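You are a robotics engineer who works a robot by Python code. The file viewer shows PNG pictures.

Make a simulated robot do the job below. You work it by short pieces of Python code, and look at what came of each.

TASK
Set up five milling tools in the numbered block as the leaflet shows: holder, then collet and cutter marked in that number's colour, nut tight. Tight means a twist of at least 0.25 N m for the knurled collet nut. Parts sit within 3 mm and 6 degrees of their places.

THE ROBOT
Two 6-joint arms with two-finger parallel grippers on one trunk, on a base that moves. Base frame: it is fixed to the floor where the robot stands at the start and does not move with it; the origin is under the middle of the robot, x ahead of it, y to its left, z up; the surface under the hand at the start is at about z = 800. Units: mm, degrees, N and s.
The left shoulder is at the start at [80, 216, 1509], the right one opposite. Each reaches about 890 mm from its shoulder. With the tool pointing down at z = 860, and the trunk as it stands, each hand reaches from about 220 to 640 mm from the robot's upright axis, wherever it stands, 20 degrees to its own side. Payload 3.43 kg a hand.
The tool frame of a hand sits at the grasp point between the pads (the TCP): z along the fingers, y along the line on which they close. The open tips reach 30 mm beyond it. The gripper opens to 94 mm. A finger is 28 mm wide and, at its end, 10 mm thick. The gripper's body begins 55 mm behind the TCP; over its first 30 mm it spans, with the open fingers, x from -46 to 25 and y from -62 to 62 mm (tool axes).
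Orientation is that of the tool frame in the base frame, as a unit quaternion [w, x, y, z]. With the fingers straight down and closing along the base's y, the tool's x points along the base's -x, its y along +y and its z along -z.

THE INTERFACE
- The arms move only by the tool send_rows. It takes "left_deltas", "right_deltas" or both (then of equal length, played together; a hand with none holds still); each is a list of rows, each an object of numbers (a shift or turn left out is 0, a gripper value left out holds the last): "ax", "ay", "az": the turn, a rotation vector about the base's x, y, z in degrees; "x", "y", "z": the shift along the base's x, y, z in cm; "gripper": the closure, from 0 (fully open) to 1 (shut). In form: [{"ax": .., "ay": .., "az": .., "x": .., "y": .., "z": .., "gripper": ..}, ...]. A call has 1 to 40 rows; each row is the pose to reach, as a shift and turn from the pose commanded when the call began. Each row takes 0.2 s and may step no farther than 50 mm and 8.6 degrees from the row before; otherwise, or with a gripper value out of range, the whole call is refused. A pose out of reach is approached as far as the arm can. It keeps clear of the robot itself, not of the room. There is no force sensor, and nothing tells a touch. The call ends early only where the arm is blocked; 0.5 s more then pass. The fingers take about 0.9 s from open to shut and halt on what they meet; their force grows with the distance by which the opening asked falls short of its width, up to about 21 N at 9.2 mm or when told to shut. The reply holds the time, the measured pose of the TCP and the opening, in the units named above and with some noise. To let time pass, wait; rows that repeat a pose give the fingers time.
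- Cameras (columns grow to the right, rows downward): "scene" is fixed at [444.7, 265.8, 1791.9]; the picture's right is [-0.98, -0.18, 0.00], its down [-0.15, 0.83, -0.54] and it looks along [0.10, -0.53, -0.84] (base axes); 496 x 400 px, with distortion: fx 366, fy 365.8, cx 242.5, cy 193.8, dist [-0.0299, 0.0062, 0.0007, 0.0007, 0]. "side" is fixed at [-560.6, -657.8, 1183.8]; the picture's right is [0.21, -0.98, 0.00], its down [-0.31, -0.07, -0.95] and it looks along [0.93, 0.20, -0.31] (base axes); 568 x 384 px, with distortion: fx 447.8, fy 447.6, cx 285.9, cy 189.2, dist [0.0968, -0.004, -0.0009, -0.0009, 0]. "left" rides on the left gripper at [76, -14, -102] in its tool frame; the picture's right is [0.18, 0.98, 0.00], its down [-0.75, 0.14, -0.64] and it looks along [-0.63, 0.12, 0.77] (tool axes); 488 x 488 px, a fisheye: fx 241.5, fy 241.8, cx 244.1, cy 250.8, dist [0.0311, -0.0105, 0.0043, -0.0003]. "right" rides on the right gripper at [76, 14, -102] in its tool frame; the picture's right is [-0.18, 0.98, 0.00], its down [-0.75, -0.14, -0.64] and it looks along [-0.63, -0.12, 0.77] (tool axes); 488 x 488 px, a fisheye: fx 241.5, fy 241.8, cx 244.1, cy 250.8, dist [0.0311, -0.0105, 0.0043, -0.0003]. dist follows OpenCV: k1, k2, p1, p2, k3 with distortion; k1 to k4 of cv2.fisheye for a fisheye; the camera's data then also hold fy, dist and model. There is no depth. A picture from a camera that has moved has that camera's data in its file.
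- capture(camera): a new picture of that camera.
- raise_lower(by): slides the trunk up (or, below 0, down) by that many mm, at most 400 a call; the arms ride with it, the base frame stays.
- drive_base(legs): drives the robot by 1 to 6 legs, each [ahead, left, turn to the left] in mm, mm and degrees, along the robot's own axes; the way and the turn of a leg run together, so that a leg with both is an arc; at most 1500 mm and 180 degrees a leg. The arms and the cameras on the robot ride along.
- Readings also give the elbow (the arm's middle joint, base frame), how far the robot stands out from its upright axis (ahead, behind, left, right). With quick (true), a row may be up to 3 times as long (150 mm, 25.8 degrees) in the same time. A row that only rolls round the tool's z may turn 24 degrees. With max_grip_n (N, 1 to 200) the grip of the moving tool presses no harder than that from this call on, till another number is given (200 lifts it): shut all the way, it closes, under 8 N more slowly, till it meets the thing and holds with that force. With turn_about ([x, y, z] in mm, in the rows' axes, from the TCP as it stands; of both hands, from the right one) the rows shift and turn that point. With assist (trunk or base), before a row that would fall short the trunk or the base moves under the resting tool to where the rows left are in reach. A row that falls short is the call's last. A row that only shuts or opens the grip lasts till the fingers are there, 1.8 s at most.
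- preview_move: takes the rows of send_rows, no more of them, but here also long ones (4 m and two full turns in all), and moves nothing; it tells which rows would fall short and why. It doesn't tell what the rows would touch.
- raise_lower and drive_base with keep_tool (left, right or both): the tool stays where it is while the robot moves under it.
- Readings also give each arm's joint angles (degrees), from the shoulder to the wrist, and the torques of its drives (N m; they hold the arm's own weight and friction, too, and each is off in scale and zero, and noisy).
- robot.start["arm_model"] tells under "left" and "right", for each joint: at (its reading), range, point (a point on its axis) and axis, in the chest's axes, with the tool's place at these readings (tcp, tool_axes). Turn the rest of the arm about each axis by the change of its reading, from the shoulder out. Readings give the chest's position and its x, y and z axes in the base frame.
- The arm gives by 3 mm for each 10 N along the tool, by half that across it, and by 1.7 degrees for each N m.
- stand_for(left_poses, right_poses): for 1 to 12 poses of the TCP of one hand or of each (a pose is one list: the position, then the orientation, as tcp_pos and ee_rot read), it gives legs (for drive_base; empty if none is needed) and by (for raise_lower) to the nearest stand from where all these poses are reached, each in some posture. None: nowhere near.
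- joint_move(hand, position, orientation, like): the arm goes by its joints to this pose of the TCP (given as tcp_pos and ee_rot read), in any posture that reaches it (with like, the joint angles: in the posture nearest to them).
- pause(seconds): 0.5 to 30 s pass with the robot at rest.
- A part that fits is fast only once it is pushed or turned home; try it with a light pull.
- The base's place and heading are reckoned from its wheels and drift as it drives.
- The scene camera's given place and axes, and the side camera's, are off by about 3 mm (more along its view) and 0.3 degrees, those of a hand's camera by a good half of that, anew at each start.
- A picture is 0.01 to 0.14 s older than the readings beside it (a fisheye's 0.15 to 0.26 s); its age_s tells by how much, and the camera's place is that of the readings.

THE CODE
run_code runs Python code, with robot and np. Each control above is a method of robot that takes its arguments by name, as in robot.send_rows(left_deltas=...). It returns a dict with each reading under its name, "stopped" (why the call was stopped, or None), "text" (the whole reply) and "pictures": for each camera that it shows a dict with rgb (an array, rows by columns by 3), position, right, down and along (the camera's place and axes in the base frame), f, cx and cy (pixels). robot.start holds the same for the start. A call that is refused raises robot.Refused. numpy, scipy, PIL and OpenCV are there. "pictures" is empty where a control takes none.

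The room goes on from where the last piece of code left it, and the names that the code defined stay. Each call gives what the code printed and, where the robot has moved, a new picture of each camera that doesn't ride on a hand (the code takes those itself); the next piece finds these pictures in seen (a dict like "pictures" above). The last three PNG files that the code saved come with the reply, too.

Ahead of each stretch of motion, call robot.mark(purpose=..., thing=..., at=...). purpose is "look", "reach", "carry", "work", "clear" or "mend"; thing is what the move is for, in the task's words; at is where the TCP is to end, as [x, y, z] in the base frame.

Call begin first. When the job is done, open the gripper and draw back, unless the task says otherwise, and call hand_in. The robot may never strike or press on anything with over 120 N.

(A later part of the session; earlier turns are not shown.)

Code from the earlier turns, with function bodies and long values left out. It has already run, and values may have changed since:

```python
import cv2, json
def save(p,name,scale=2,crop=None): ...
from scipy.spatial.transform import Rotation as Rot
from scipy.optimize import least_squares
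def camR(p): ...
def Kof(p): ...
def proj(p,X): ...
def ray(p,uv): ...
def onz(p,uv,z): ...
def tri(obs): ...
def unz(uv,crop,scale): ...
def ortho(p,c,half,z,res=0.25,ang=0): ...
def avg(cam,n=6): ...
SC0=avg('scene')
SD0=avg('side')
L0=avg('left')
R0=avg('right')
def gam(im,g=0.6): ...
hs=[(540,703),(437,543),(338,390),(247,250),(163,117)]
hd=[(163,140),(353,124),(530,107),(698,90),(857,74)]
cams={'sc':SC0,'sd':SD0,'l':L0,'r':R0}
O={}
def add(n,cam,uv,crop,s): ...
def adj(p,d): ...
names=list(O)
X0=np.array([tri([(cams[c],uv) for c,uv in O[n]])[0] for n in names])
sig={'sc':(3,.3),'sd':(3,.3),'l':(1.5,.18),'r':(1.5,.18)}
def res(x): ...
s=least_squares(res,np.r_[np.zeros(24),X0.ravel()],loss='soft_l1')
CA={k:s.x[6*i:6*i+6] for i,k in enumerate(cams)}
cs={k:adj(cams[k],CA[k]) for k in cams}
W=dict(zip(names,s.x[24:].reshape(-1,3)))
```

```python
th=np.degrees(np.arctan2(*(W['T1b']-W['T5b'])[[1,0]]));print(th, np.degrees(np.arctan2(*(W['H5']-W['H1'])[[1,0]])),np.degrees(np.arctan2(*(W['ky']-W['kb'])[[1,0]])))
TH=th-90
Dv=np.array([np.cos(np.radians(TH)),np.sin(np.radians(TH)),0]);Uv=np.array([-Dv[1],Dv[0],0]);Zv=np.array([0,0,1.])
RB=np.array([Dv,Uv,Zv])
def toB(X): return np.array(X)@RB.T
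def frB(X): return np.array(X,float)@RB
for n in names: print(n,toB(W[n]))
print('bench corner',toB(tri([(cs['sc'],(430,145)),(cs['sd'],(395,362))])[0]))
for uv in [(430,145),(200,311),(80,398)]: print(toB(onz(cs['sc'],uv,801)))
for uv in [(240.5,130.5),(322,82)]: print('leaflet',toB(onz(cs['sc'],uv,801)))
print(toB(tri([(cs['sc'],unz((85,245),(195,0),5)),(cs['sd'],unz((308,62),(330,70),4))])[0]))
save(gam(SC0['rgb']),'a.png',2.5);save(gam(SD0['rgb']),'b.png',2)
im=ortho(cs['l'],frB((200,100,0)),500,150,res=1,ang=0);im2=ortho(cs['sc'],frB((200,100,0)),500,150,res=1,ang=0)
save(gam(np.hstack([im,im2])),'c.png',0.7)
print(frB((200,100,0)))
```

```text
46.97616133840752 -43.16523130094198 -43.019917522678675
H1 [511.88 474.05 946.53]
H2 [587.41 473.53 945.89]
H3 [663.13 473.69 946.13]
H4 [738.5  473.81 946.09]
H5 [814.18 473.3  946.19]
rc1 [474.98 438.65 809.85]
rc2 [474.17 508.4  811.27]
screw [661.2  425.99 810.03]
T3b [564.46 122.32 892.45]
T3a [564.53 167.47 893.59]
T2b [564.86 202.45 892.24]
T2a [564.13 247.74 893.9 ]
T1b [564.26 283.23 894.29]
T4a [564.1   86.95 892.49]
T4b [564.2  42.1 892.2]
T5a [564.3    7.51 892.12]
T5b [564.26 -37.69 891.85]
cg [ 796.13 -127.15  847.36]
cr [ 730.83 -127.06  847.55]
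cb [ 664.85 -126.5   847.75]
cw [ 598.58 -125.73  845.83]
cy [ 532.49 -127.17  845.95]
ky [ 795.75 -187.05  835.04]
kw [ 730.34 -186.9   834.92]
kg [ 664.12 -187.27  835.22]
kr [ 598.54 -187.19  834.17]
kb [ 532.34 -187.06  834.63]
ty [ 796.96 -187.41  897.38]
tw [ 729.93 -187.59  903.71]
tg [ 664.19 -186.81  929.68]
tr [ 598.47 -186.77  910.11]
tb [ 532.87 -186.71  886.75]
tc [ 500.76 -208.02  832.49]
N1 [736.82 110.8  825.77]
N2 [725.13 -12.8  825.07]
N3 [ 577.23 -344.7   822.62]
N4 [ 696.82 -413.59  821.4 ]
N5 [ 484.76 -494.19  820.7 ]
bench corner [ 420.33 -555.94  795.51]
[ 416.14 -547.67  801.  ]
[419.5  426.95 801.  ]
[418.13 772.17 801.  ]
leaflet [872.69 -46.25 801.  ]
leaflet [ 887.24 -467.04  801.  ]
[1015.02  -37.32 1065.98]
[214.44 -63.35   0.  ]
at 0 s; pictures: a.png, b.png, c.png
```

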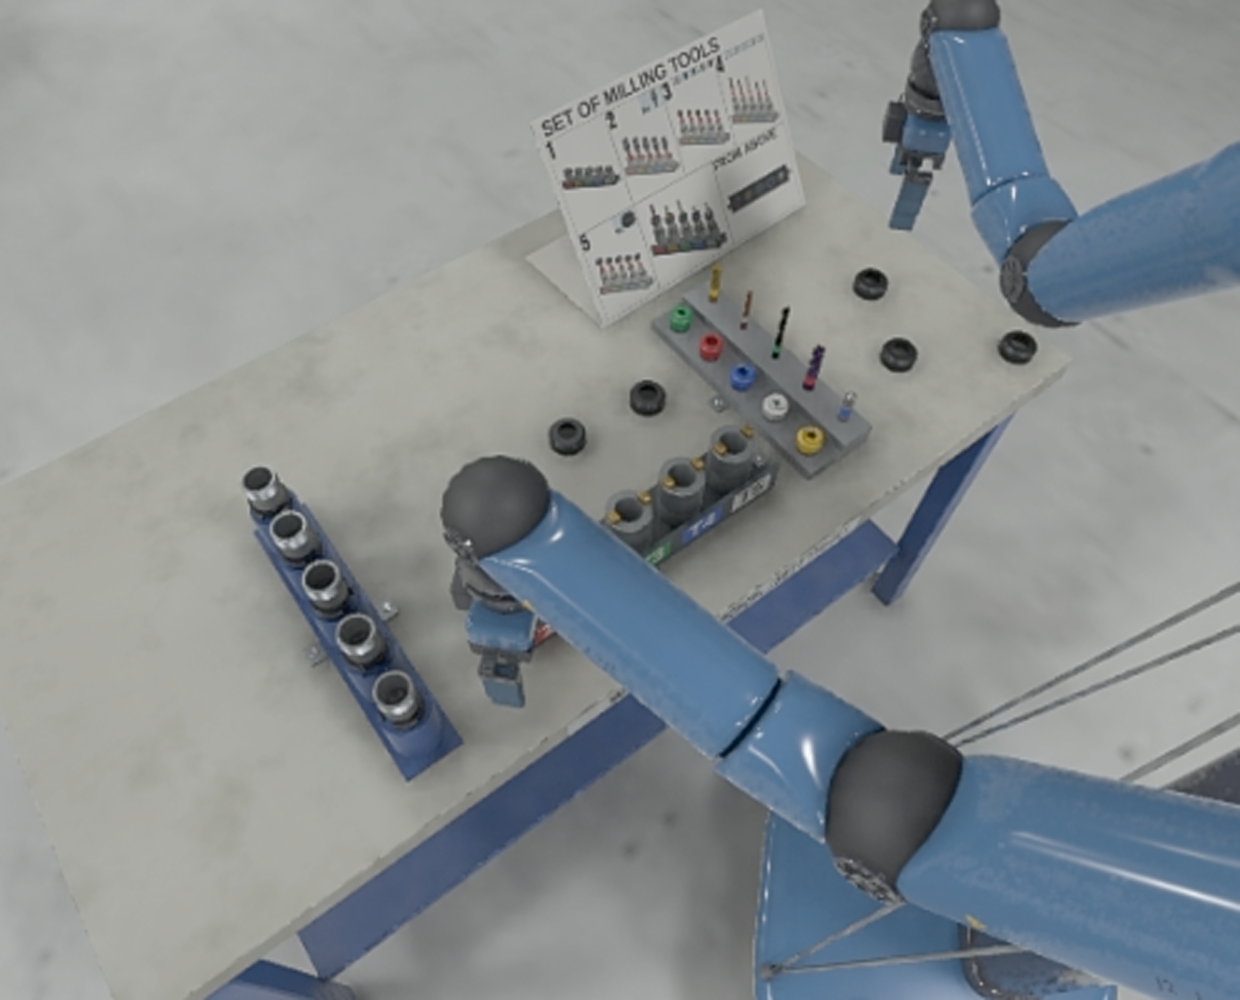

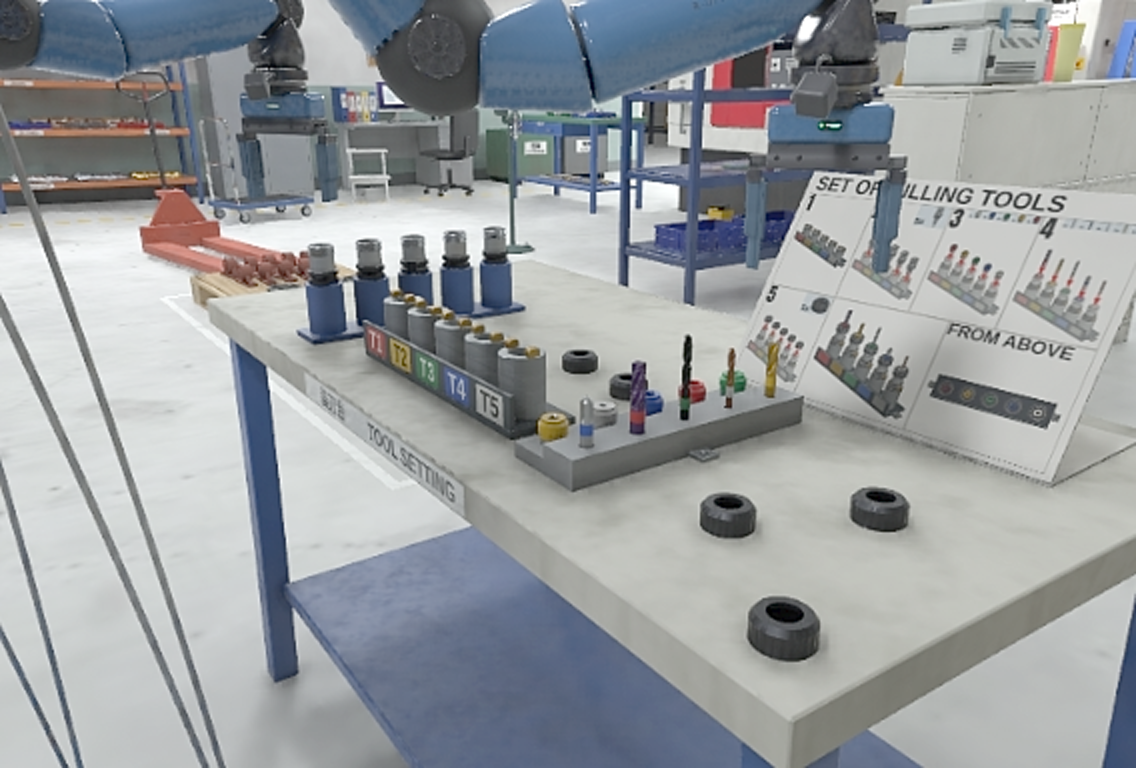

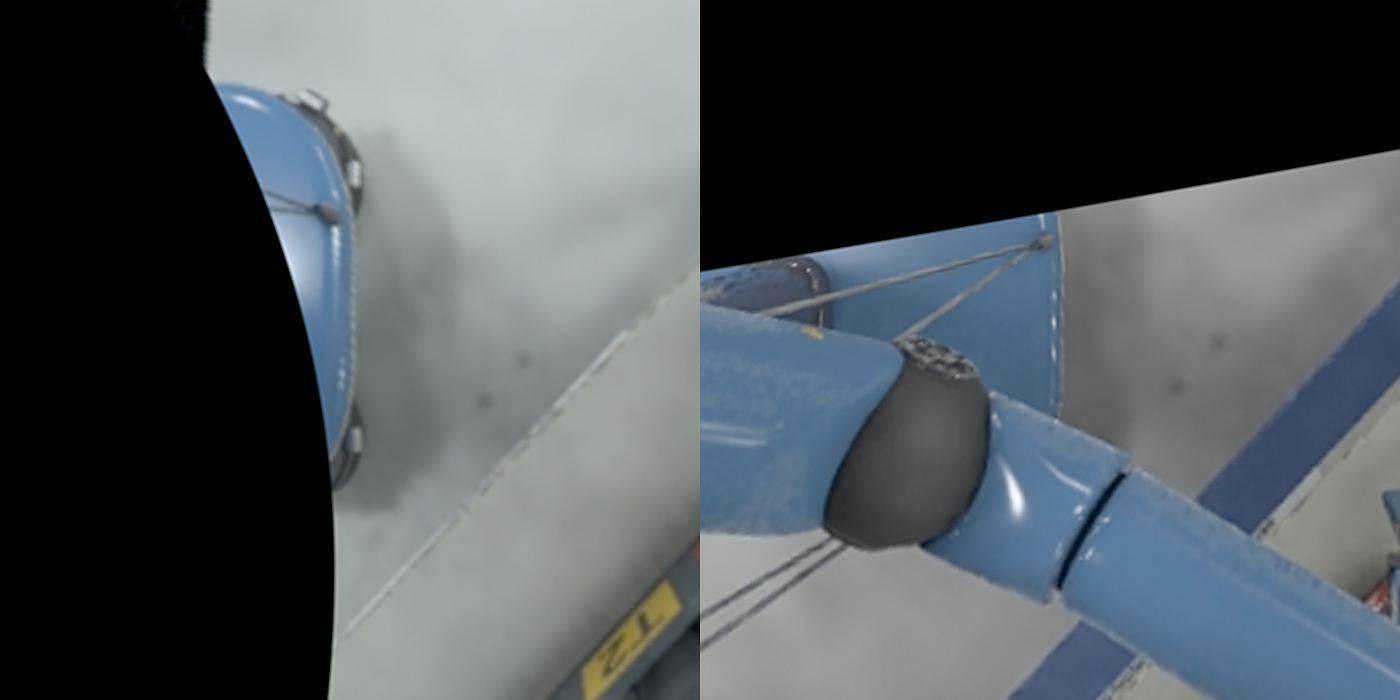

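```python
def dz_line(p,uv):
    r=toB(ray(p,uv)[0]);o=toB(p['position']);return o[[0,2]],r[[0,2]]
def inter(a,b):
    t=np.linalg.solve(np.c_[a[1],-b[1]],b[0]-a[0]);return a[0]+a[1]*t[0]
print('shelf d,z',inter(dz_line(cs['sc'],(600/2.5,772/2.5)),dz_line(cs['sd'],(345/2,683/2))))
print('edge d,z',inter(dz_line(cs['sc'],(700/2.5,632/2.5)),dz_line(cs['sd'],(600/2,590/2))))
print('wire foot',tri([(cs['sc'],(768/2.5,970/2.5)),(cs['l'],(619/2,35/2))]))
print('leg foot',toB(onz(cs['sc'],(888/2.5,604/2.5),0)),toB(onz(cs['sd'],(275/2,683/2),0)))
print(onz(cs['l'],(650/2,68/2),50),onz(cs['l'],(700/2,55/2),50),onz(cs['l'],(440/2,24/2),50))
def R2row(dp,Rv=None,g=None):
    r={'x':dp[0]/10,'y':dp[1]/10,'z':dp[2]/10}
    if Rv is not None: r.update(ax=Rv[0],ay=Rv[1],az=Rv[2])
    if g is not None: r['gripper']=g
    return {k:float(v) for k,v in r.items()}
p0=np.array(robot.start['left_tcp_pos'])
for r,z in [(520,869),(540,869),(560,869),(580,869),(320,1030),(320,1045),(320,1060),(320,1090)]:
    o=robot.preview_move(left_deltas=[R2row(np.array([80+r,216,z])-p0)])
    print(r,z,o['text'][:400])
```

```text
shelf d,z [505.73 135.75]
edge d,z [422.97 791.55]
wire foot (array([228.54, 107.91, 305.82]), [[-0.2, 0.1], [-0.1, -0.3]])
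leg foot [ 450.65 -502.38    0.  ] [451.73 787.32   0.  ]
[202.12 235.63  50.  ] [129.49 333.93  50.  ] [ 208.49 -200.28   50.  ]
520 869 every row is in reach
540 869 left hand would fall short: row 1 (row 1: the arm is stretched; short by 19.0 mm and 0.0 degrees; the last pose is in reach with the trunk moved by -100.0 mm; with assist the robot looks for a place from which the rows are in reach)
560 869 left hand would fall short: row 1 (row 1: the arm is stretched; short by 49.0 mm and 0.0 degrees; the last pose is in reach with the trunk moved by -150.0 mm; with assist the robot looks for a place from which the rows are in reach)
580 869 left hand would fall short: row 1 (row 1: the arm is stretched; short by 78.0 mm and 0.0 degrees; the last pose is in reach with the trunk moved by -200.0 mm; with assist the robot looks for a place from which the rows are in reach)
320 1030 every row is in reach
320 1045 every row is in reach
320 1060 left hand would fall short: row 1 (row 1: joint 5 at its end (1 is at the shoulder); short by 131.0 mm and 0.0 degrees; no clear posture reaches the last pose from here; it does with the base -100.0 mm ahead and 0.0 to the left; it does with the tool turned by [11.0, -11.0, 0.0] degrees about the base axes; with assist the robot looks for a place from which the rows are in reach)
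320 1090 left hand would fall short: row 1 (row 1: joint 5 at its end (1 is at the shoulder); short by 175.0 mm and 0.0 degrees; no clear posture reaches the last pose from here; it does with the base -141.0 mm ahead and 141.0 to the left; it does with the tool turned by [11.0, -11.0, 0.0] degrees about the base axes; with assist the robot looks for a place from which the rows are in reach)
at 0 s; pictures: scene, side
```

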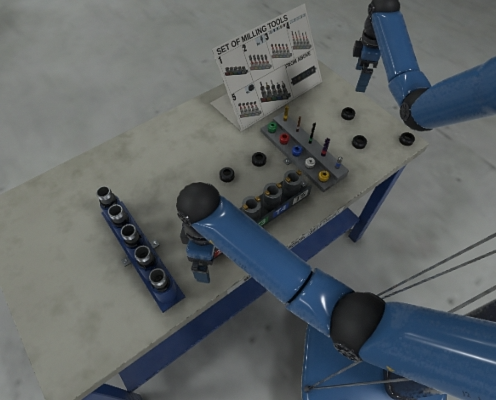

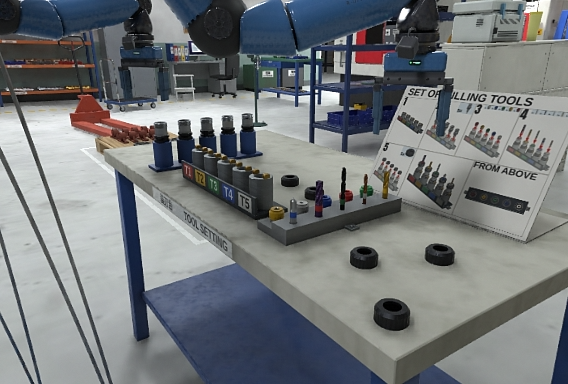

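```python
st=robot.start
tgt=frB((178,130,0))[:2]-np.array(st['robot x, y, heading'][:2]);t=np.radians(TH-0.1)
V=np.array([[np.sin(t)/t,-(1-np.cos(t))/t],[(1-np.cos(t))/t,np.sin(t)/t]])
al=np.linalg.solve(V,tgt);print(al,np.degrees(t))
robot.mark(purpose='reach',thing='holders in their rack',at=frB((750,96,1058)).tolist())
o=robot.drive_base(legs=[[float(al[0]),float(al[1]),float(np.degrees(t))]])
print(o['text']);LAST=o
L1=avg('left');R1=avg('right');save(gam(L1['rgb']),'a.png',2);save(gam(R1['rgb']),'b.png',2)
```

```text
[220.09  58.33] -43.12383866159248
clock: 6.7
left_tcp_pos: [614.4, -429.6, 1056.1]
left_ee_rot: [0.0, 0.356, 0.934, 0.0]
left_gripper_width: 93.9
left_joint angles: [-26.9, 34.1, 0.0, 68.6, 0.0, -102.7, 27.0]
left_joint torques: [-1.11, 17.9, 0.61, 8.41, 0.33, 0.06, 0.06]
left_elbow: [499.8, -134.4, 1227.8]
right_tcp_pos: [-75.6, -708.2, 1056.6]
right_ee_rot: [0.0, 0.357, 0.934, 0.001]
right_gripper_width: 94.0
right_joint angles: [71.6, 27.4, 0.0, 79.8, 0.0, -107.2, -71.6]
right_joint torques: [0.11, 23.81, 0.67, 7.07, 0.0, -0.06, 0.03]
right_elbow: [47.8, -419.9, 1204.1]
trunk travel left (down, up): [-840.0, 0.0]
robot x, y, heading: [209.4, -23.2, -41.8]
stands out: [623.0, 349.0, 352.0, 765.0]
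chest position: [212.4, -22.7, 1509.3]
chest axes: [[0.7455, -0.6665, -0.0002], [0.6665, 0.7455, 0.0002], [0.0001, -0.0003, 1.0]]
stopped in leg 1: the robot was blocked (the scanner: something stands in the base's way); the commanded pose is now the measured one
at 7 s; pictures: scene, side, a.png, b.png
```

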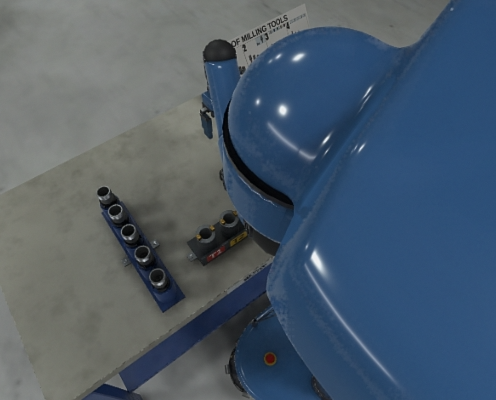

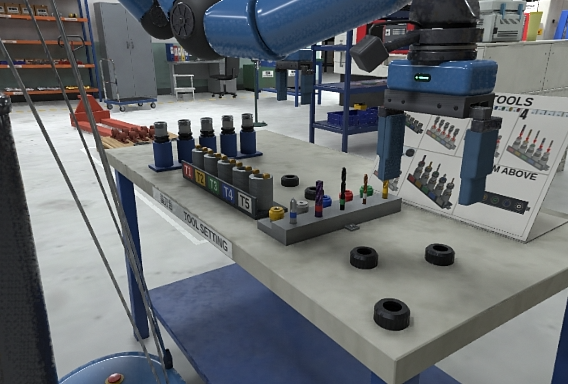

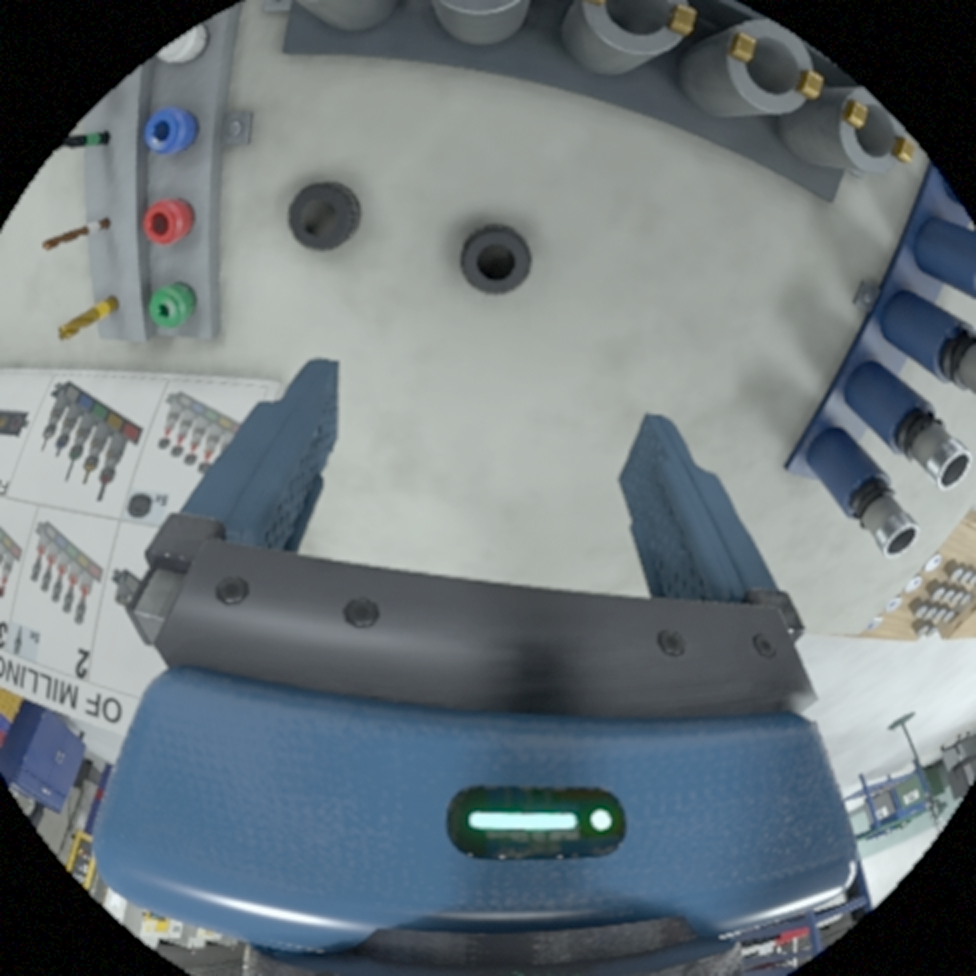

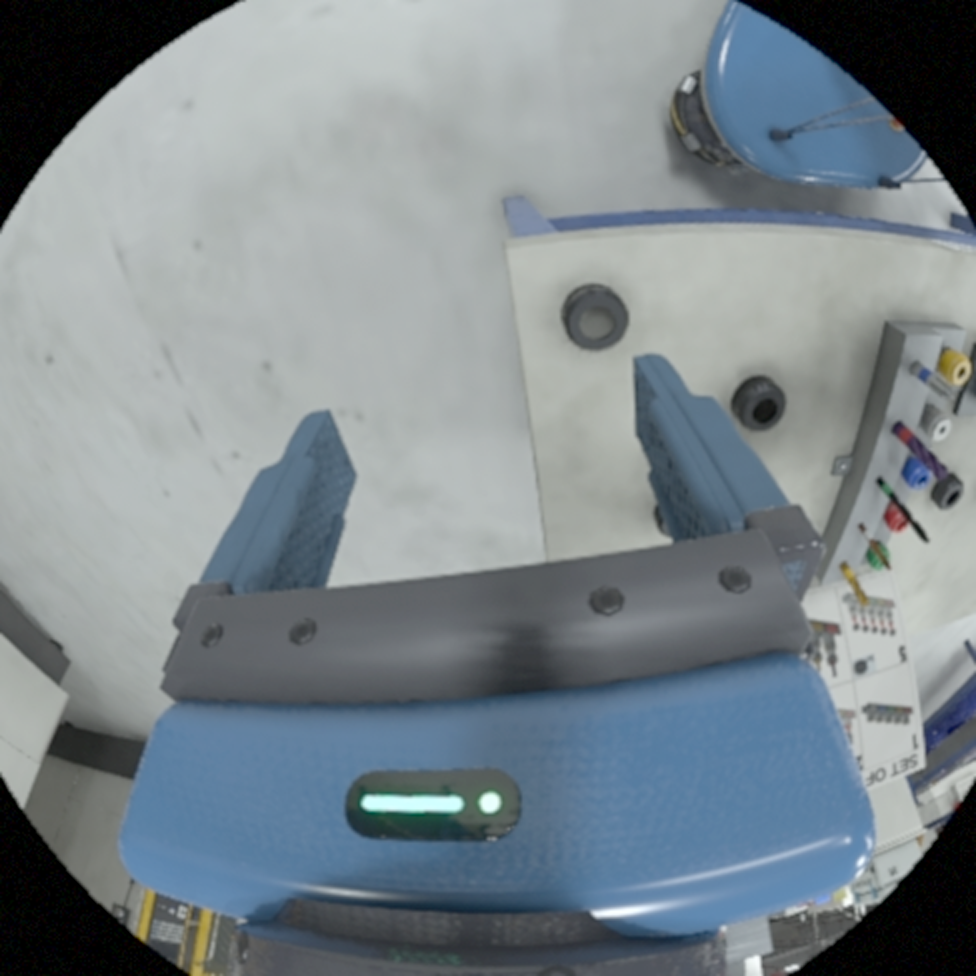

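```python
def view(p,X,halfmm,px=500,up=(0,0,1)):
    X=np.array(X,float);a=X-p['position'];D=np.linalg.norm(a);a/=D
    r=np.cross(a,np.array(up,float));r/=np.linalg.norm(r);d=np.cross(a,r)
    q=dict(position=p['position'],right=r,down=d,along=a,f=px/2*D/halfmm,fy=px/2*D/halfmm,cx=px/2-.5,cy=px/2-.5,dist=np.zeros(5),model='radial')
    U,V=np.meshgrid(np.arange(px),np.arange(px))
    rr=a+((U.ravel()-q['cx'])/q['f'])[:,None]*r+((V.ravel()-q['cy'])/q['f'])[:,None]*d
    m=proj(p,p['position']+rr*100).reshape(px,px,2).astype(np.float32)
    q['rgb']=cv2.remap(p['rgb'],m[...,0],m[...,1],cv2.INTER_CUBIC);return q
def dots(p,pts,s=2,col=(255,0,255)):
    im=cv2.resize(gam(p['rgb']),None,fx=s,fy=s,interpolation=cv2.INTER_CUBIC)
    for u in proj(p,pts):
        if np.all(np.abs(u)<3000): cv2.circle(im,tuple(np.round((u+.5)*s-.5).astype(int).tolist()),2,col,-1)
    return im
save(dots(L1,list(W.values()),2.5),'a.png',1)
v=view(L1,frB((920,-150,900)),130,1000);save(v,'b.png',1)
ims=[gam(view(L1,W[f'H{i}']-[0,0,45],45,500)['rgb']) for i in (5,4,3)]
save(np.hstack(ims),'c.png',1)
```

```text
at 7 s; pictures: a.png, b.png, c.png
```

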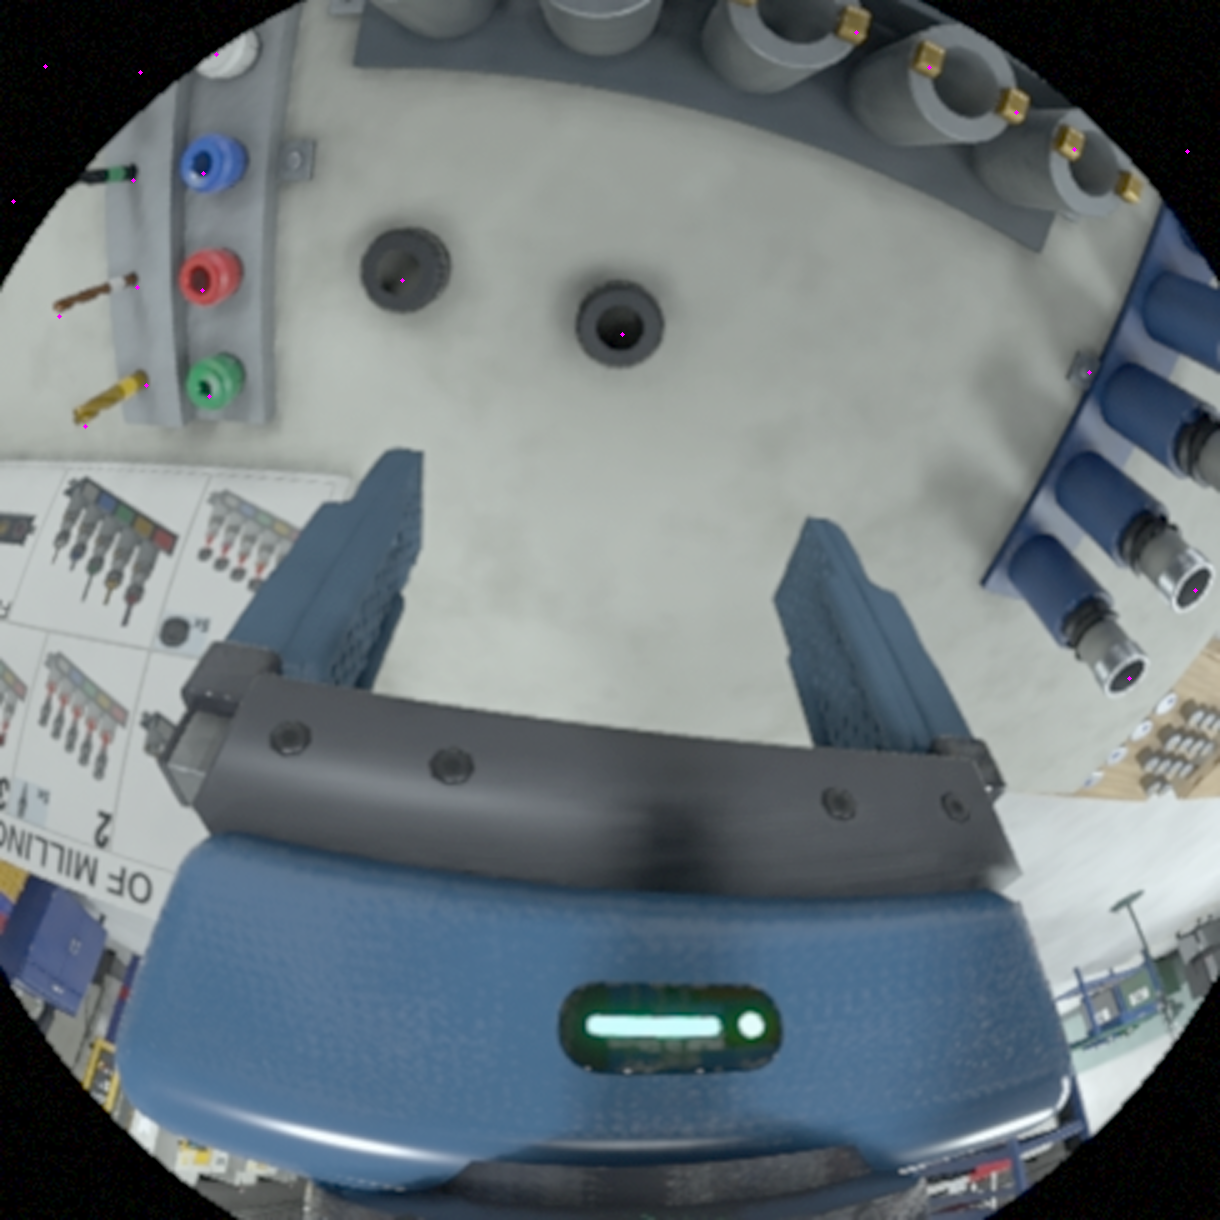

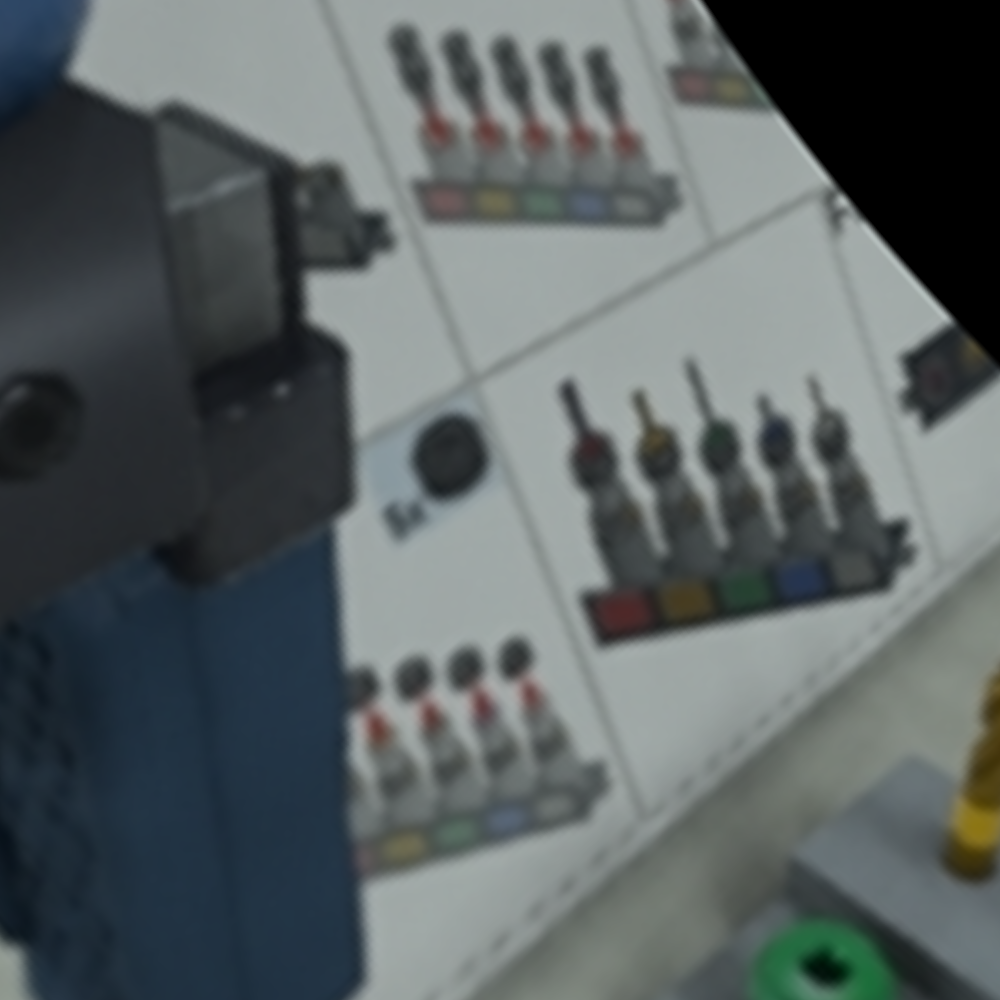

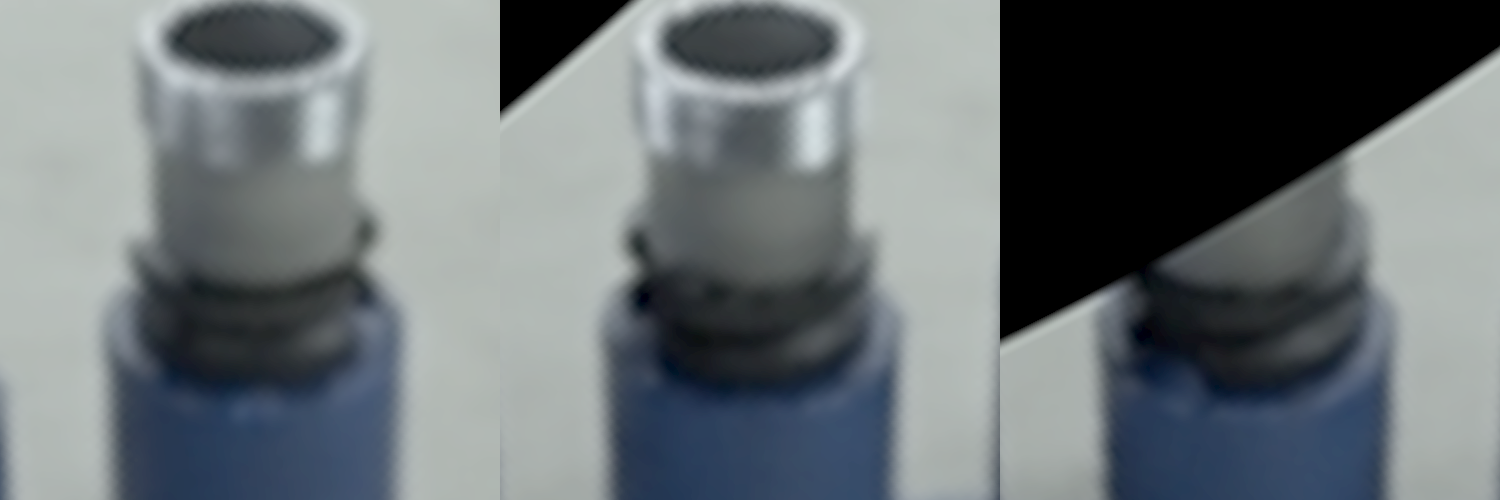

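```python
def Rq(q): return Rot.from_quat([q[1],q[2],q[3],q[0]])
for o,Lp,Rp in [(robot.start,L0,R0),(LAST,L1,R1)]:
    for h,p in (('left',Lp),('right',Rp)):
        Rt=Rq(o[h+'_ee_rot']).as_matrix()
        print(h,p['position'],(p['position']-o[h+'_tcp_pos'])@Rt,(camR(p)@Rt).ravel().round(4).tolist())
for i in range(3): print(robot.capture(camera='left')['pictures']['left']['position'])
save(dots(R1,list(W.values()),2.5)[500:1220,600:1220],'a.png',1.6)
save(gam(L1['rgb']),'b.png',6,(0,0,200,180))
save(gam(L1['rgb']),'c.png',6,(320,0,488,290))
```

```text
left [ 495.8  -49.9 1161. ] [  75.9  -16.1 -102.9] [0.1832, 0.9831, -0.0004, -0.7539, 0.1402, -0.6419, -0.6309, 0.1179, 0.7668]
right [ 166.1 -688.5 1159.9] [  76.8   14.9 -103.2] [-0.1843, 0.9829, -0.0003, -0.7541, -0.1416, -0.6413, -0.6304, -0.1179, 0.7673]
left [ 548.6 -389.3 1159.6] [  75.93  -13.72 -103.5 ] [0.1825, 0.9832, -0.0011, -0.7534, 0.1391, -0.6427, -0.6318, 0.1181, 0.7661]
right [-124.6 -646.6 1159.7] [  77.67   13.4  -103.02] [-0.1825, 0.9832, 0.0019, -0.7536, -0.1386, -0.6425, -0.6315, -0.1187, 0.7663]
[ 548.6 -389.3 1159.6]
[ 548.6 -389.3 1159.6]
[ 548.6 -389.3 1159.6]
at 7 s; pictures: a.png, b.png, c.png
```

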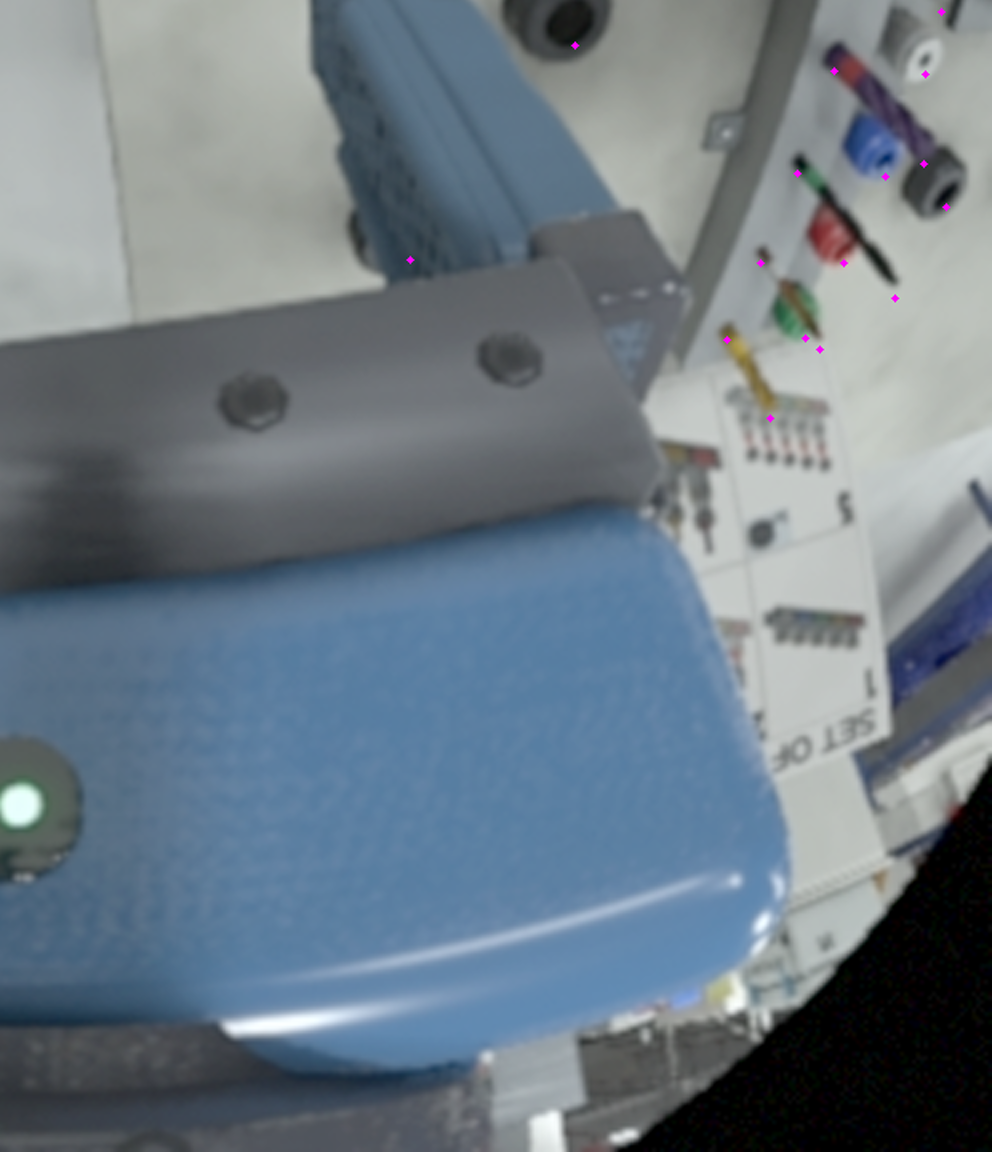

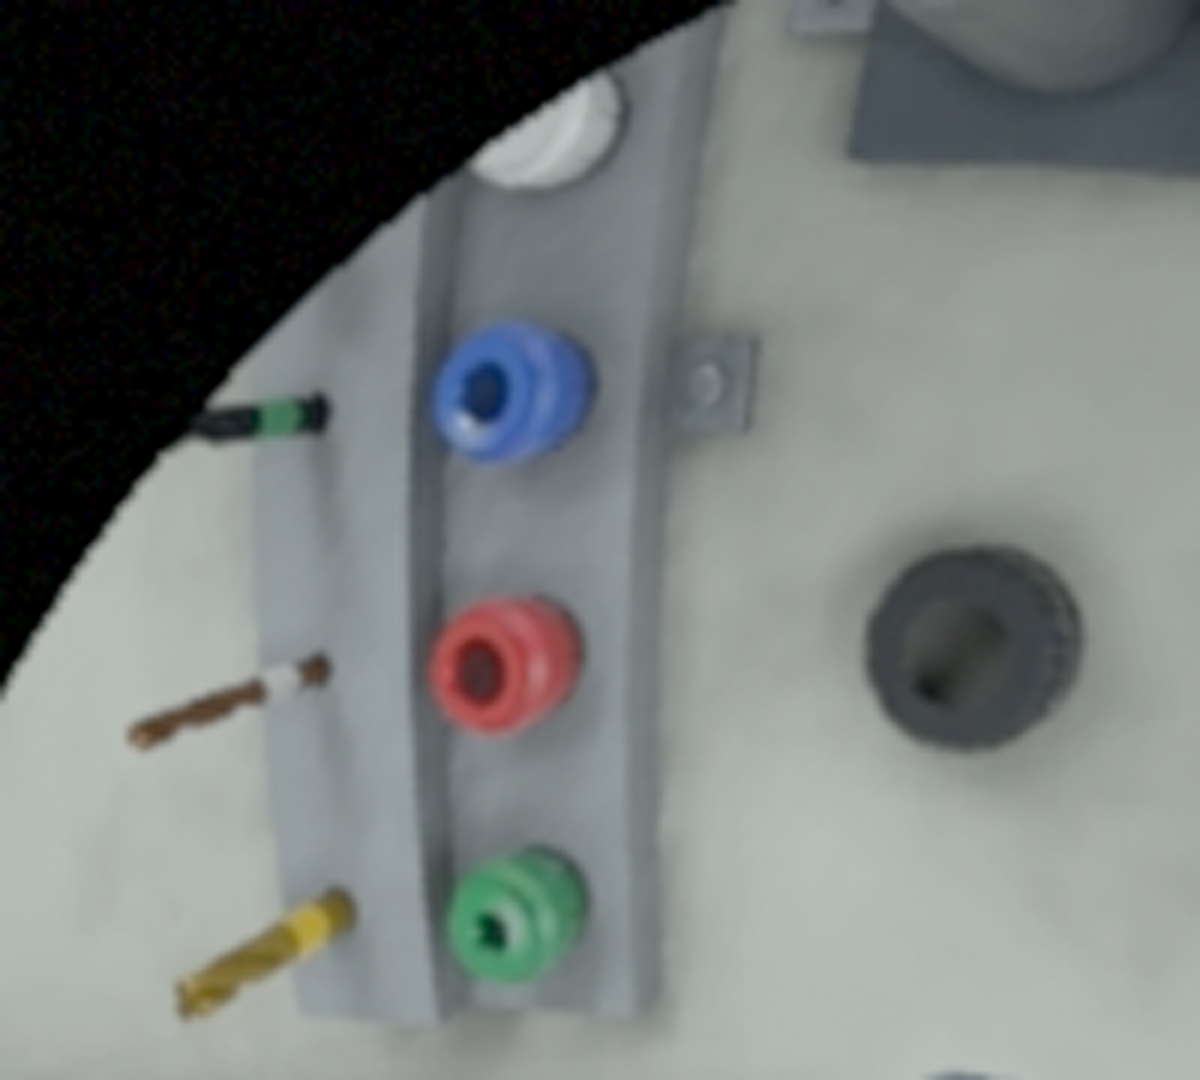

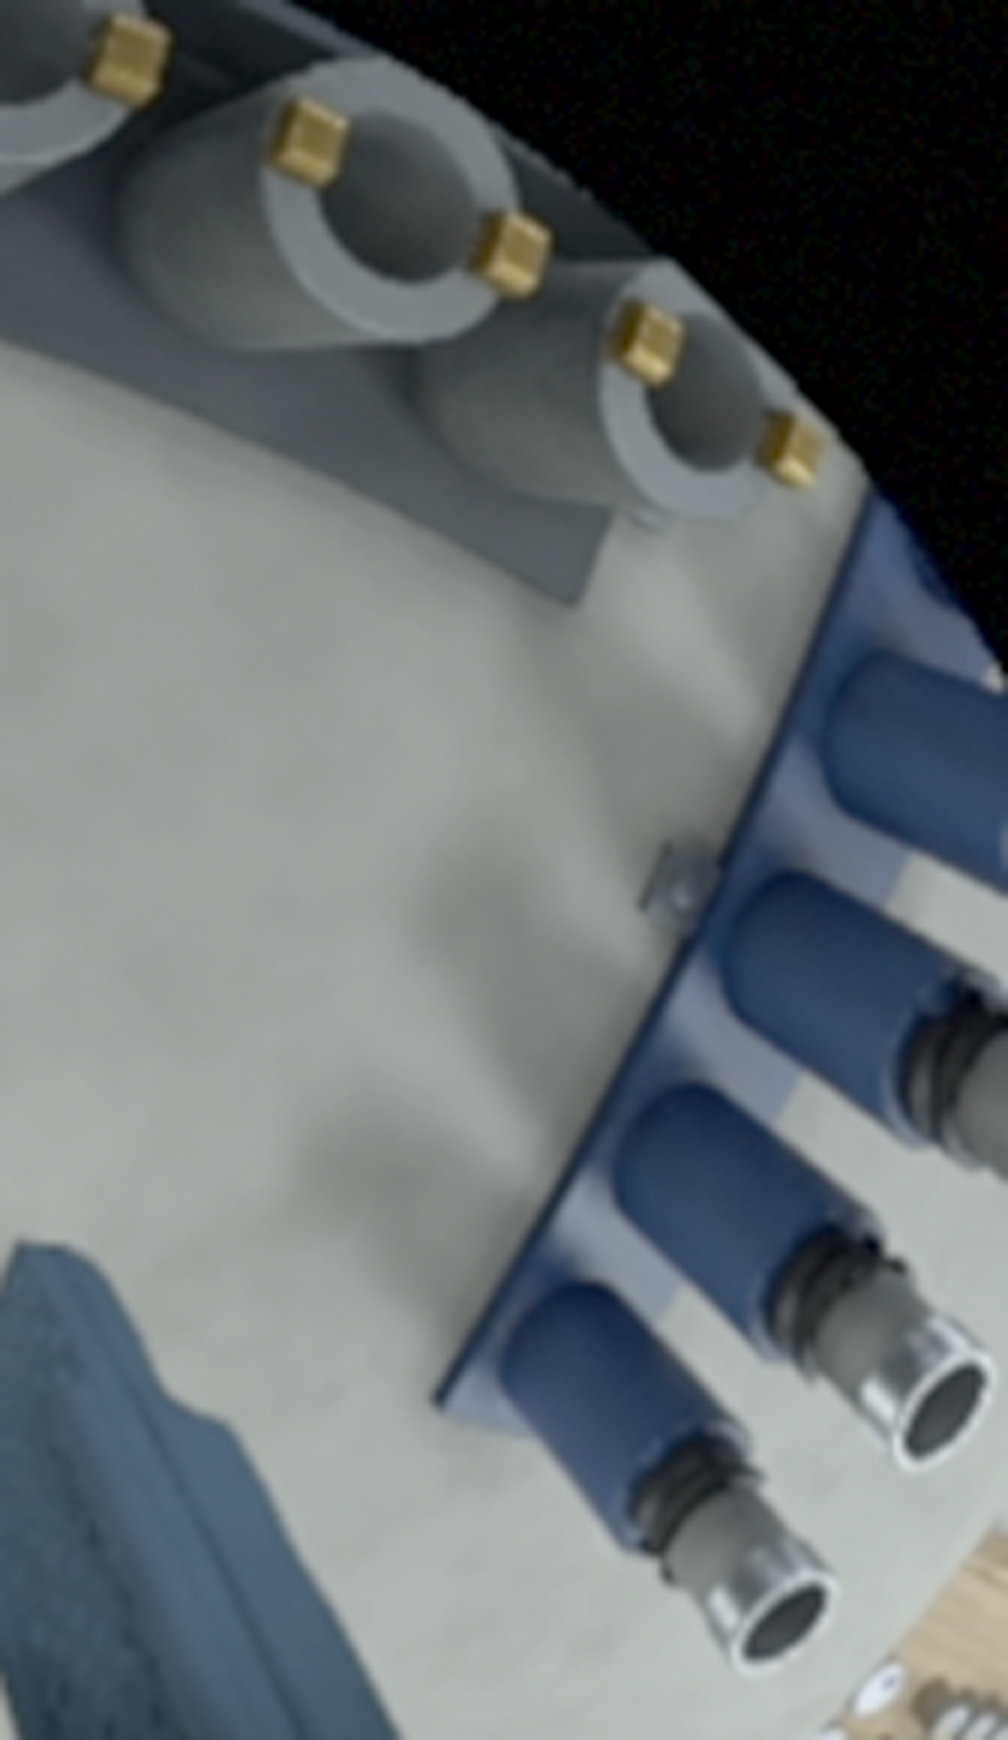

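```python
ob=[]
for n,uv in dict(T3a=(128,60),T2b=(308,140),T2a=(513,253),T1b=(648,342),H4=(945,1410),H5=(785,1618),screw=(682,893)).items(): ob.append((n,L1,unz(uv,(320,0),6)))
for n,uv in dict(cb=(484,393),cr=(480,670),cg=(490,932),kg=(315,412),kw=(316,669),ky=(337,909),tw=(140,738),ty=(190,1000)).items(): ob.append((n,L1,unz(uv,(0,0),6)))
for n,uv in dict(cw=(925,60),cb=(882,160),kr=(835,55),kg=(799,160),kw=(763,252),ky=(728,330),tg=(893,279),tw=(817,335),ty=(770,405),N3=(570,22),N2=(945,198)).items(): ob.append((n,R1,unz(uv,(240,200),4)))
WB={n:toB(W[n]) for n in W}
def tf(x,P): return Rot.from_euler('z',TH+x[3],degrees=True).apply(P)+x[:3]
def rs(x):
    r=[]
    for n,p,uv in ob:
        q=adj(p,x[4:10] if p is L1 else x[10:16]);r+=list((proj(q,tf(x,WB[n]))[0]-uv)/.7)
    return np.r_[r,x[4:7]/1.5,x[7:10]/.2,x[10:13]/1.5,x[13:16]/.2]
s=least_squares(rs,np.zeros(16),loss='soft_l1');print(s.x,np.abs(s.fun).mean())
TH0=TH;BO=s.x[:3].copy();BO[2]=0;TH=TH0+s.x[3]
Dv=np.array([np.cos(np.radians(TH)),np.sin(np.radians(TH)),0]);Uv=np.array([-Dv[1],Dv[0],0]);RB=np.array([Dv,Uv,Zv])
def toB(X): return (np.array(X,float)-BO)@RB.T
def frB(X): return np.array(X,float)@RB+BO
def camB(p):
    q=dict(p);q['position']=toB(p['position'])
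    for k in('right','down','along'): q[k]=RB@p[k]
    return q
def look(h,n=5): return camB(avg(h,n))
L1b=camB(L1);R1b=camB(R1)
print(toB(LAST['left_tcp_pos']),toB(LAST['right_tcp_pos']),toB(LAST['chest position']),TH)
from scipy.ndimage import map_coordinates,gaussian_filter
def circ(c,r,a): return np.stack([c[0]+r*np.cos(a),c[1]+r*np.sin(a),np.full(len(a),c[2])],1)
def overlay(p,circles,X,half,px=600,g=0.6,lines=(),up=(0,0,1)):
    v=view(p,X,half,px,up);im=np.ascontiguousarray(gam(v['rgb'],g));a=np.linspace(0,2*np.pi,48,endpoint=False)
    for c,r in circles:
        for u in proj(v,circ(c,r,a)): cv2.circle(im,tuple(np.round(u).astype(int).tolist()),1,(255,0,255),-1)
    for A,B in lines:
        u=proj(v,[A,B]);cv2.line(im,tuple(np.round(u[0]).astype(int).tolist()),tuple(np.round(u[1]).astype(int).tolist()),(255,255,0),1)
    return im
ims=[]
for n in ('H5','H4'):
    c=WB[n];ims.append(overlay(L1b,[(c,20),(c,16),(c-[0,0,16],20),(c-[0,0,42],23),(c-[0,0,58],23),(c-[0,0,60],27)],c-[0,0,35],55))
save(np.hstack(ims),'a.png',1)
ims=[]
for u in (225,305):
    c=np.array([564.3,u,886]);ims.append(overlay(L1b,[(c,27.5),(c,16.5)],c,55))
save(np.hstack(ims),'b.png',1)
```

```text
[-1.87  6.31 -1.72 -0.45 -0.41  0.23 -0.76  0.18  0.05 -0.04  0.41 -0.23  0.76 -0.02 -0.04 -0.04] 0.5620965642713551
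[ 747.15  107.62 1056.1 ] [ 438.06 -569.27 1056.6 ] [ 175.46  126.36 1509.3 ] -43.46993088029269
at 7 s; pictures: a.png, b.png
```

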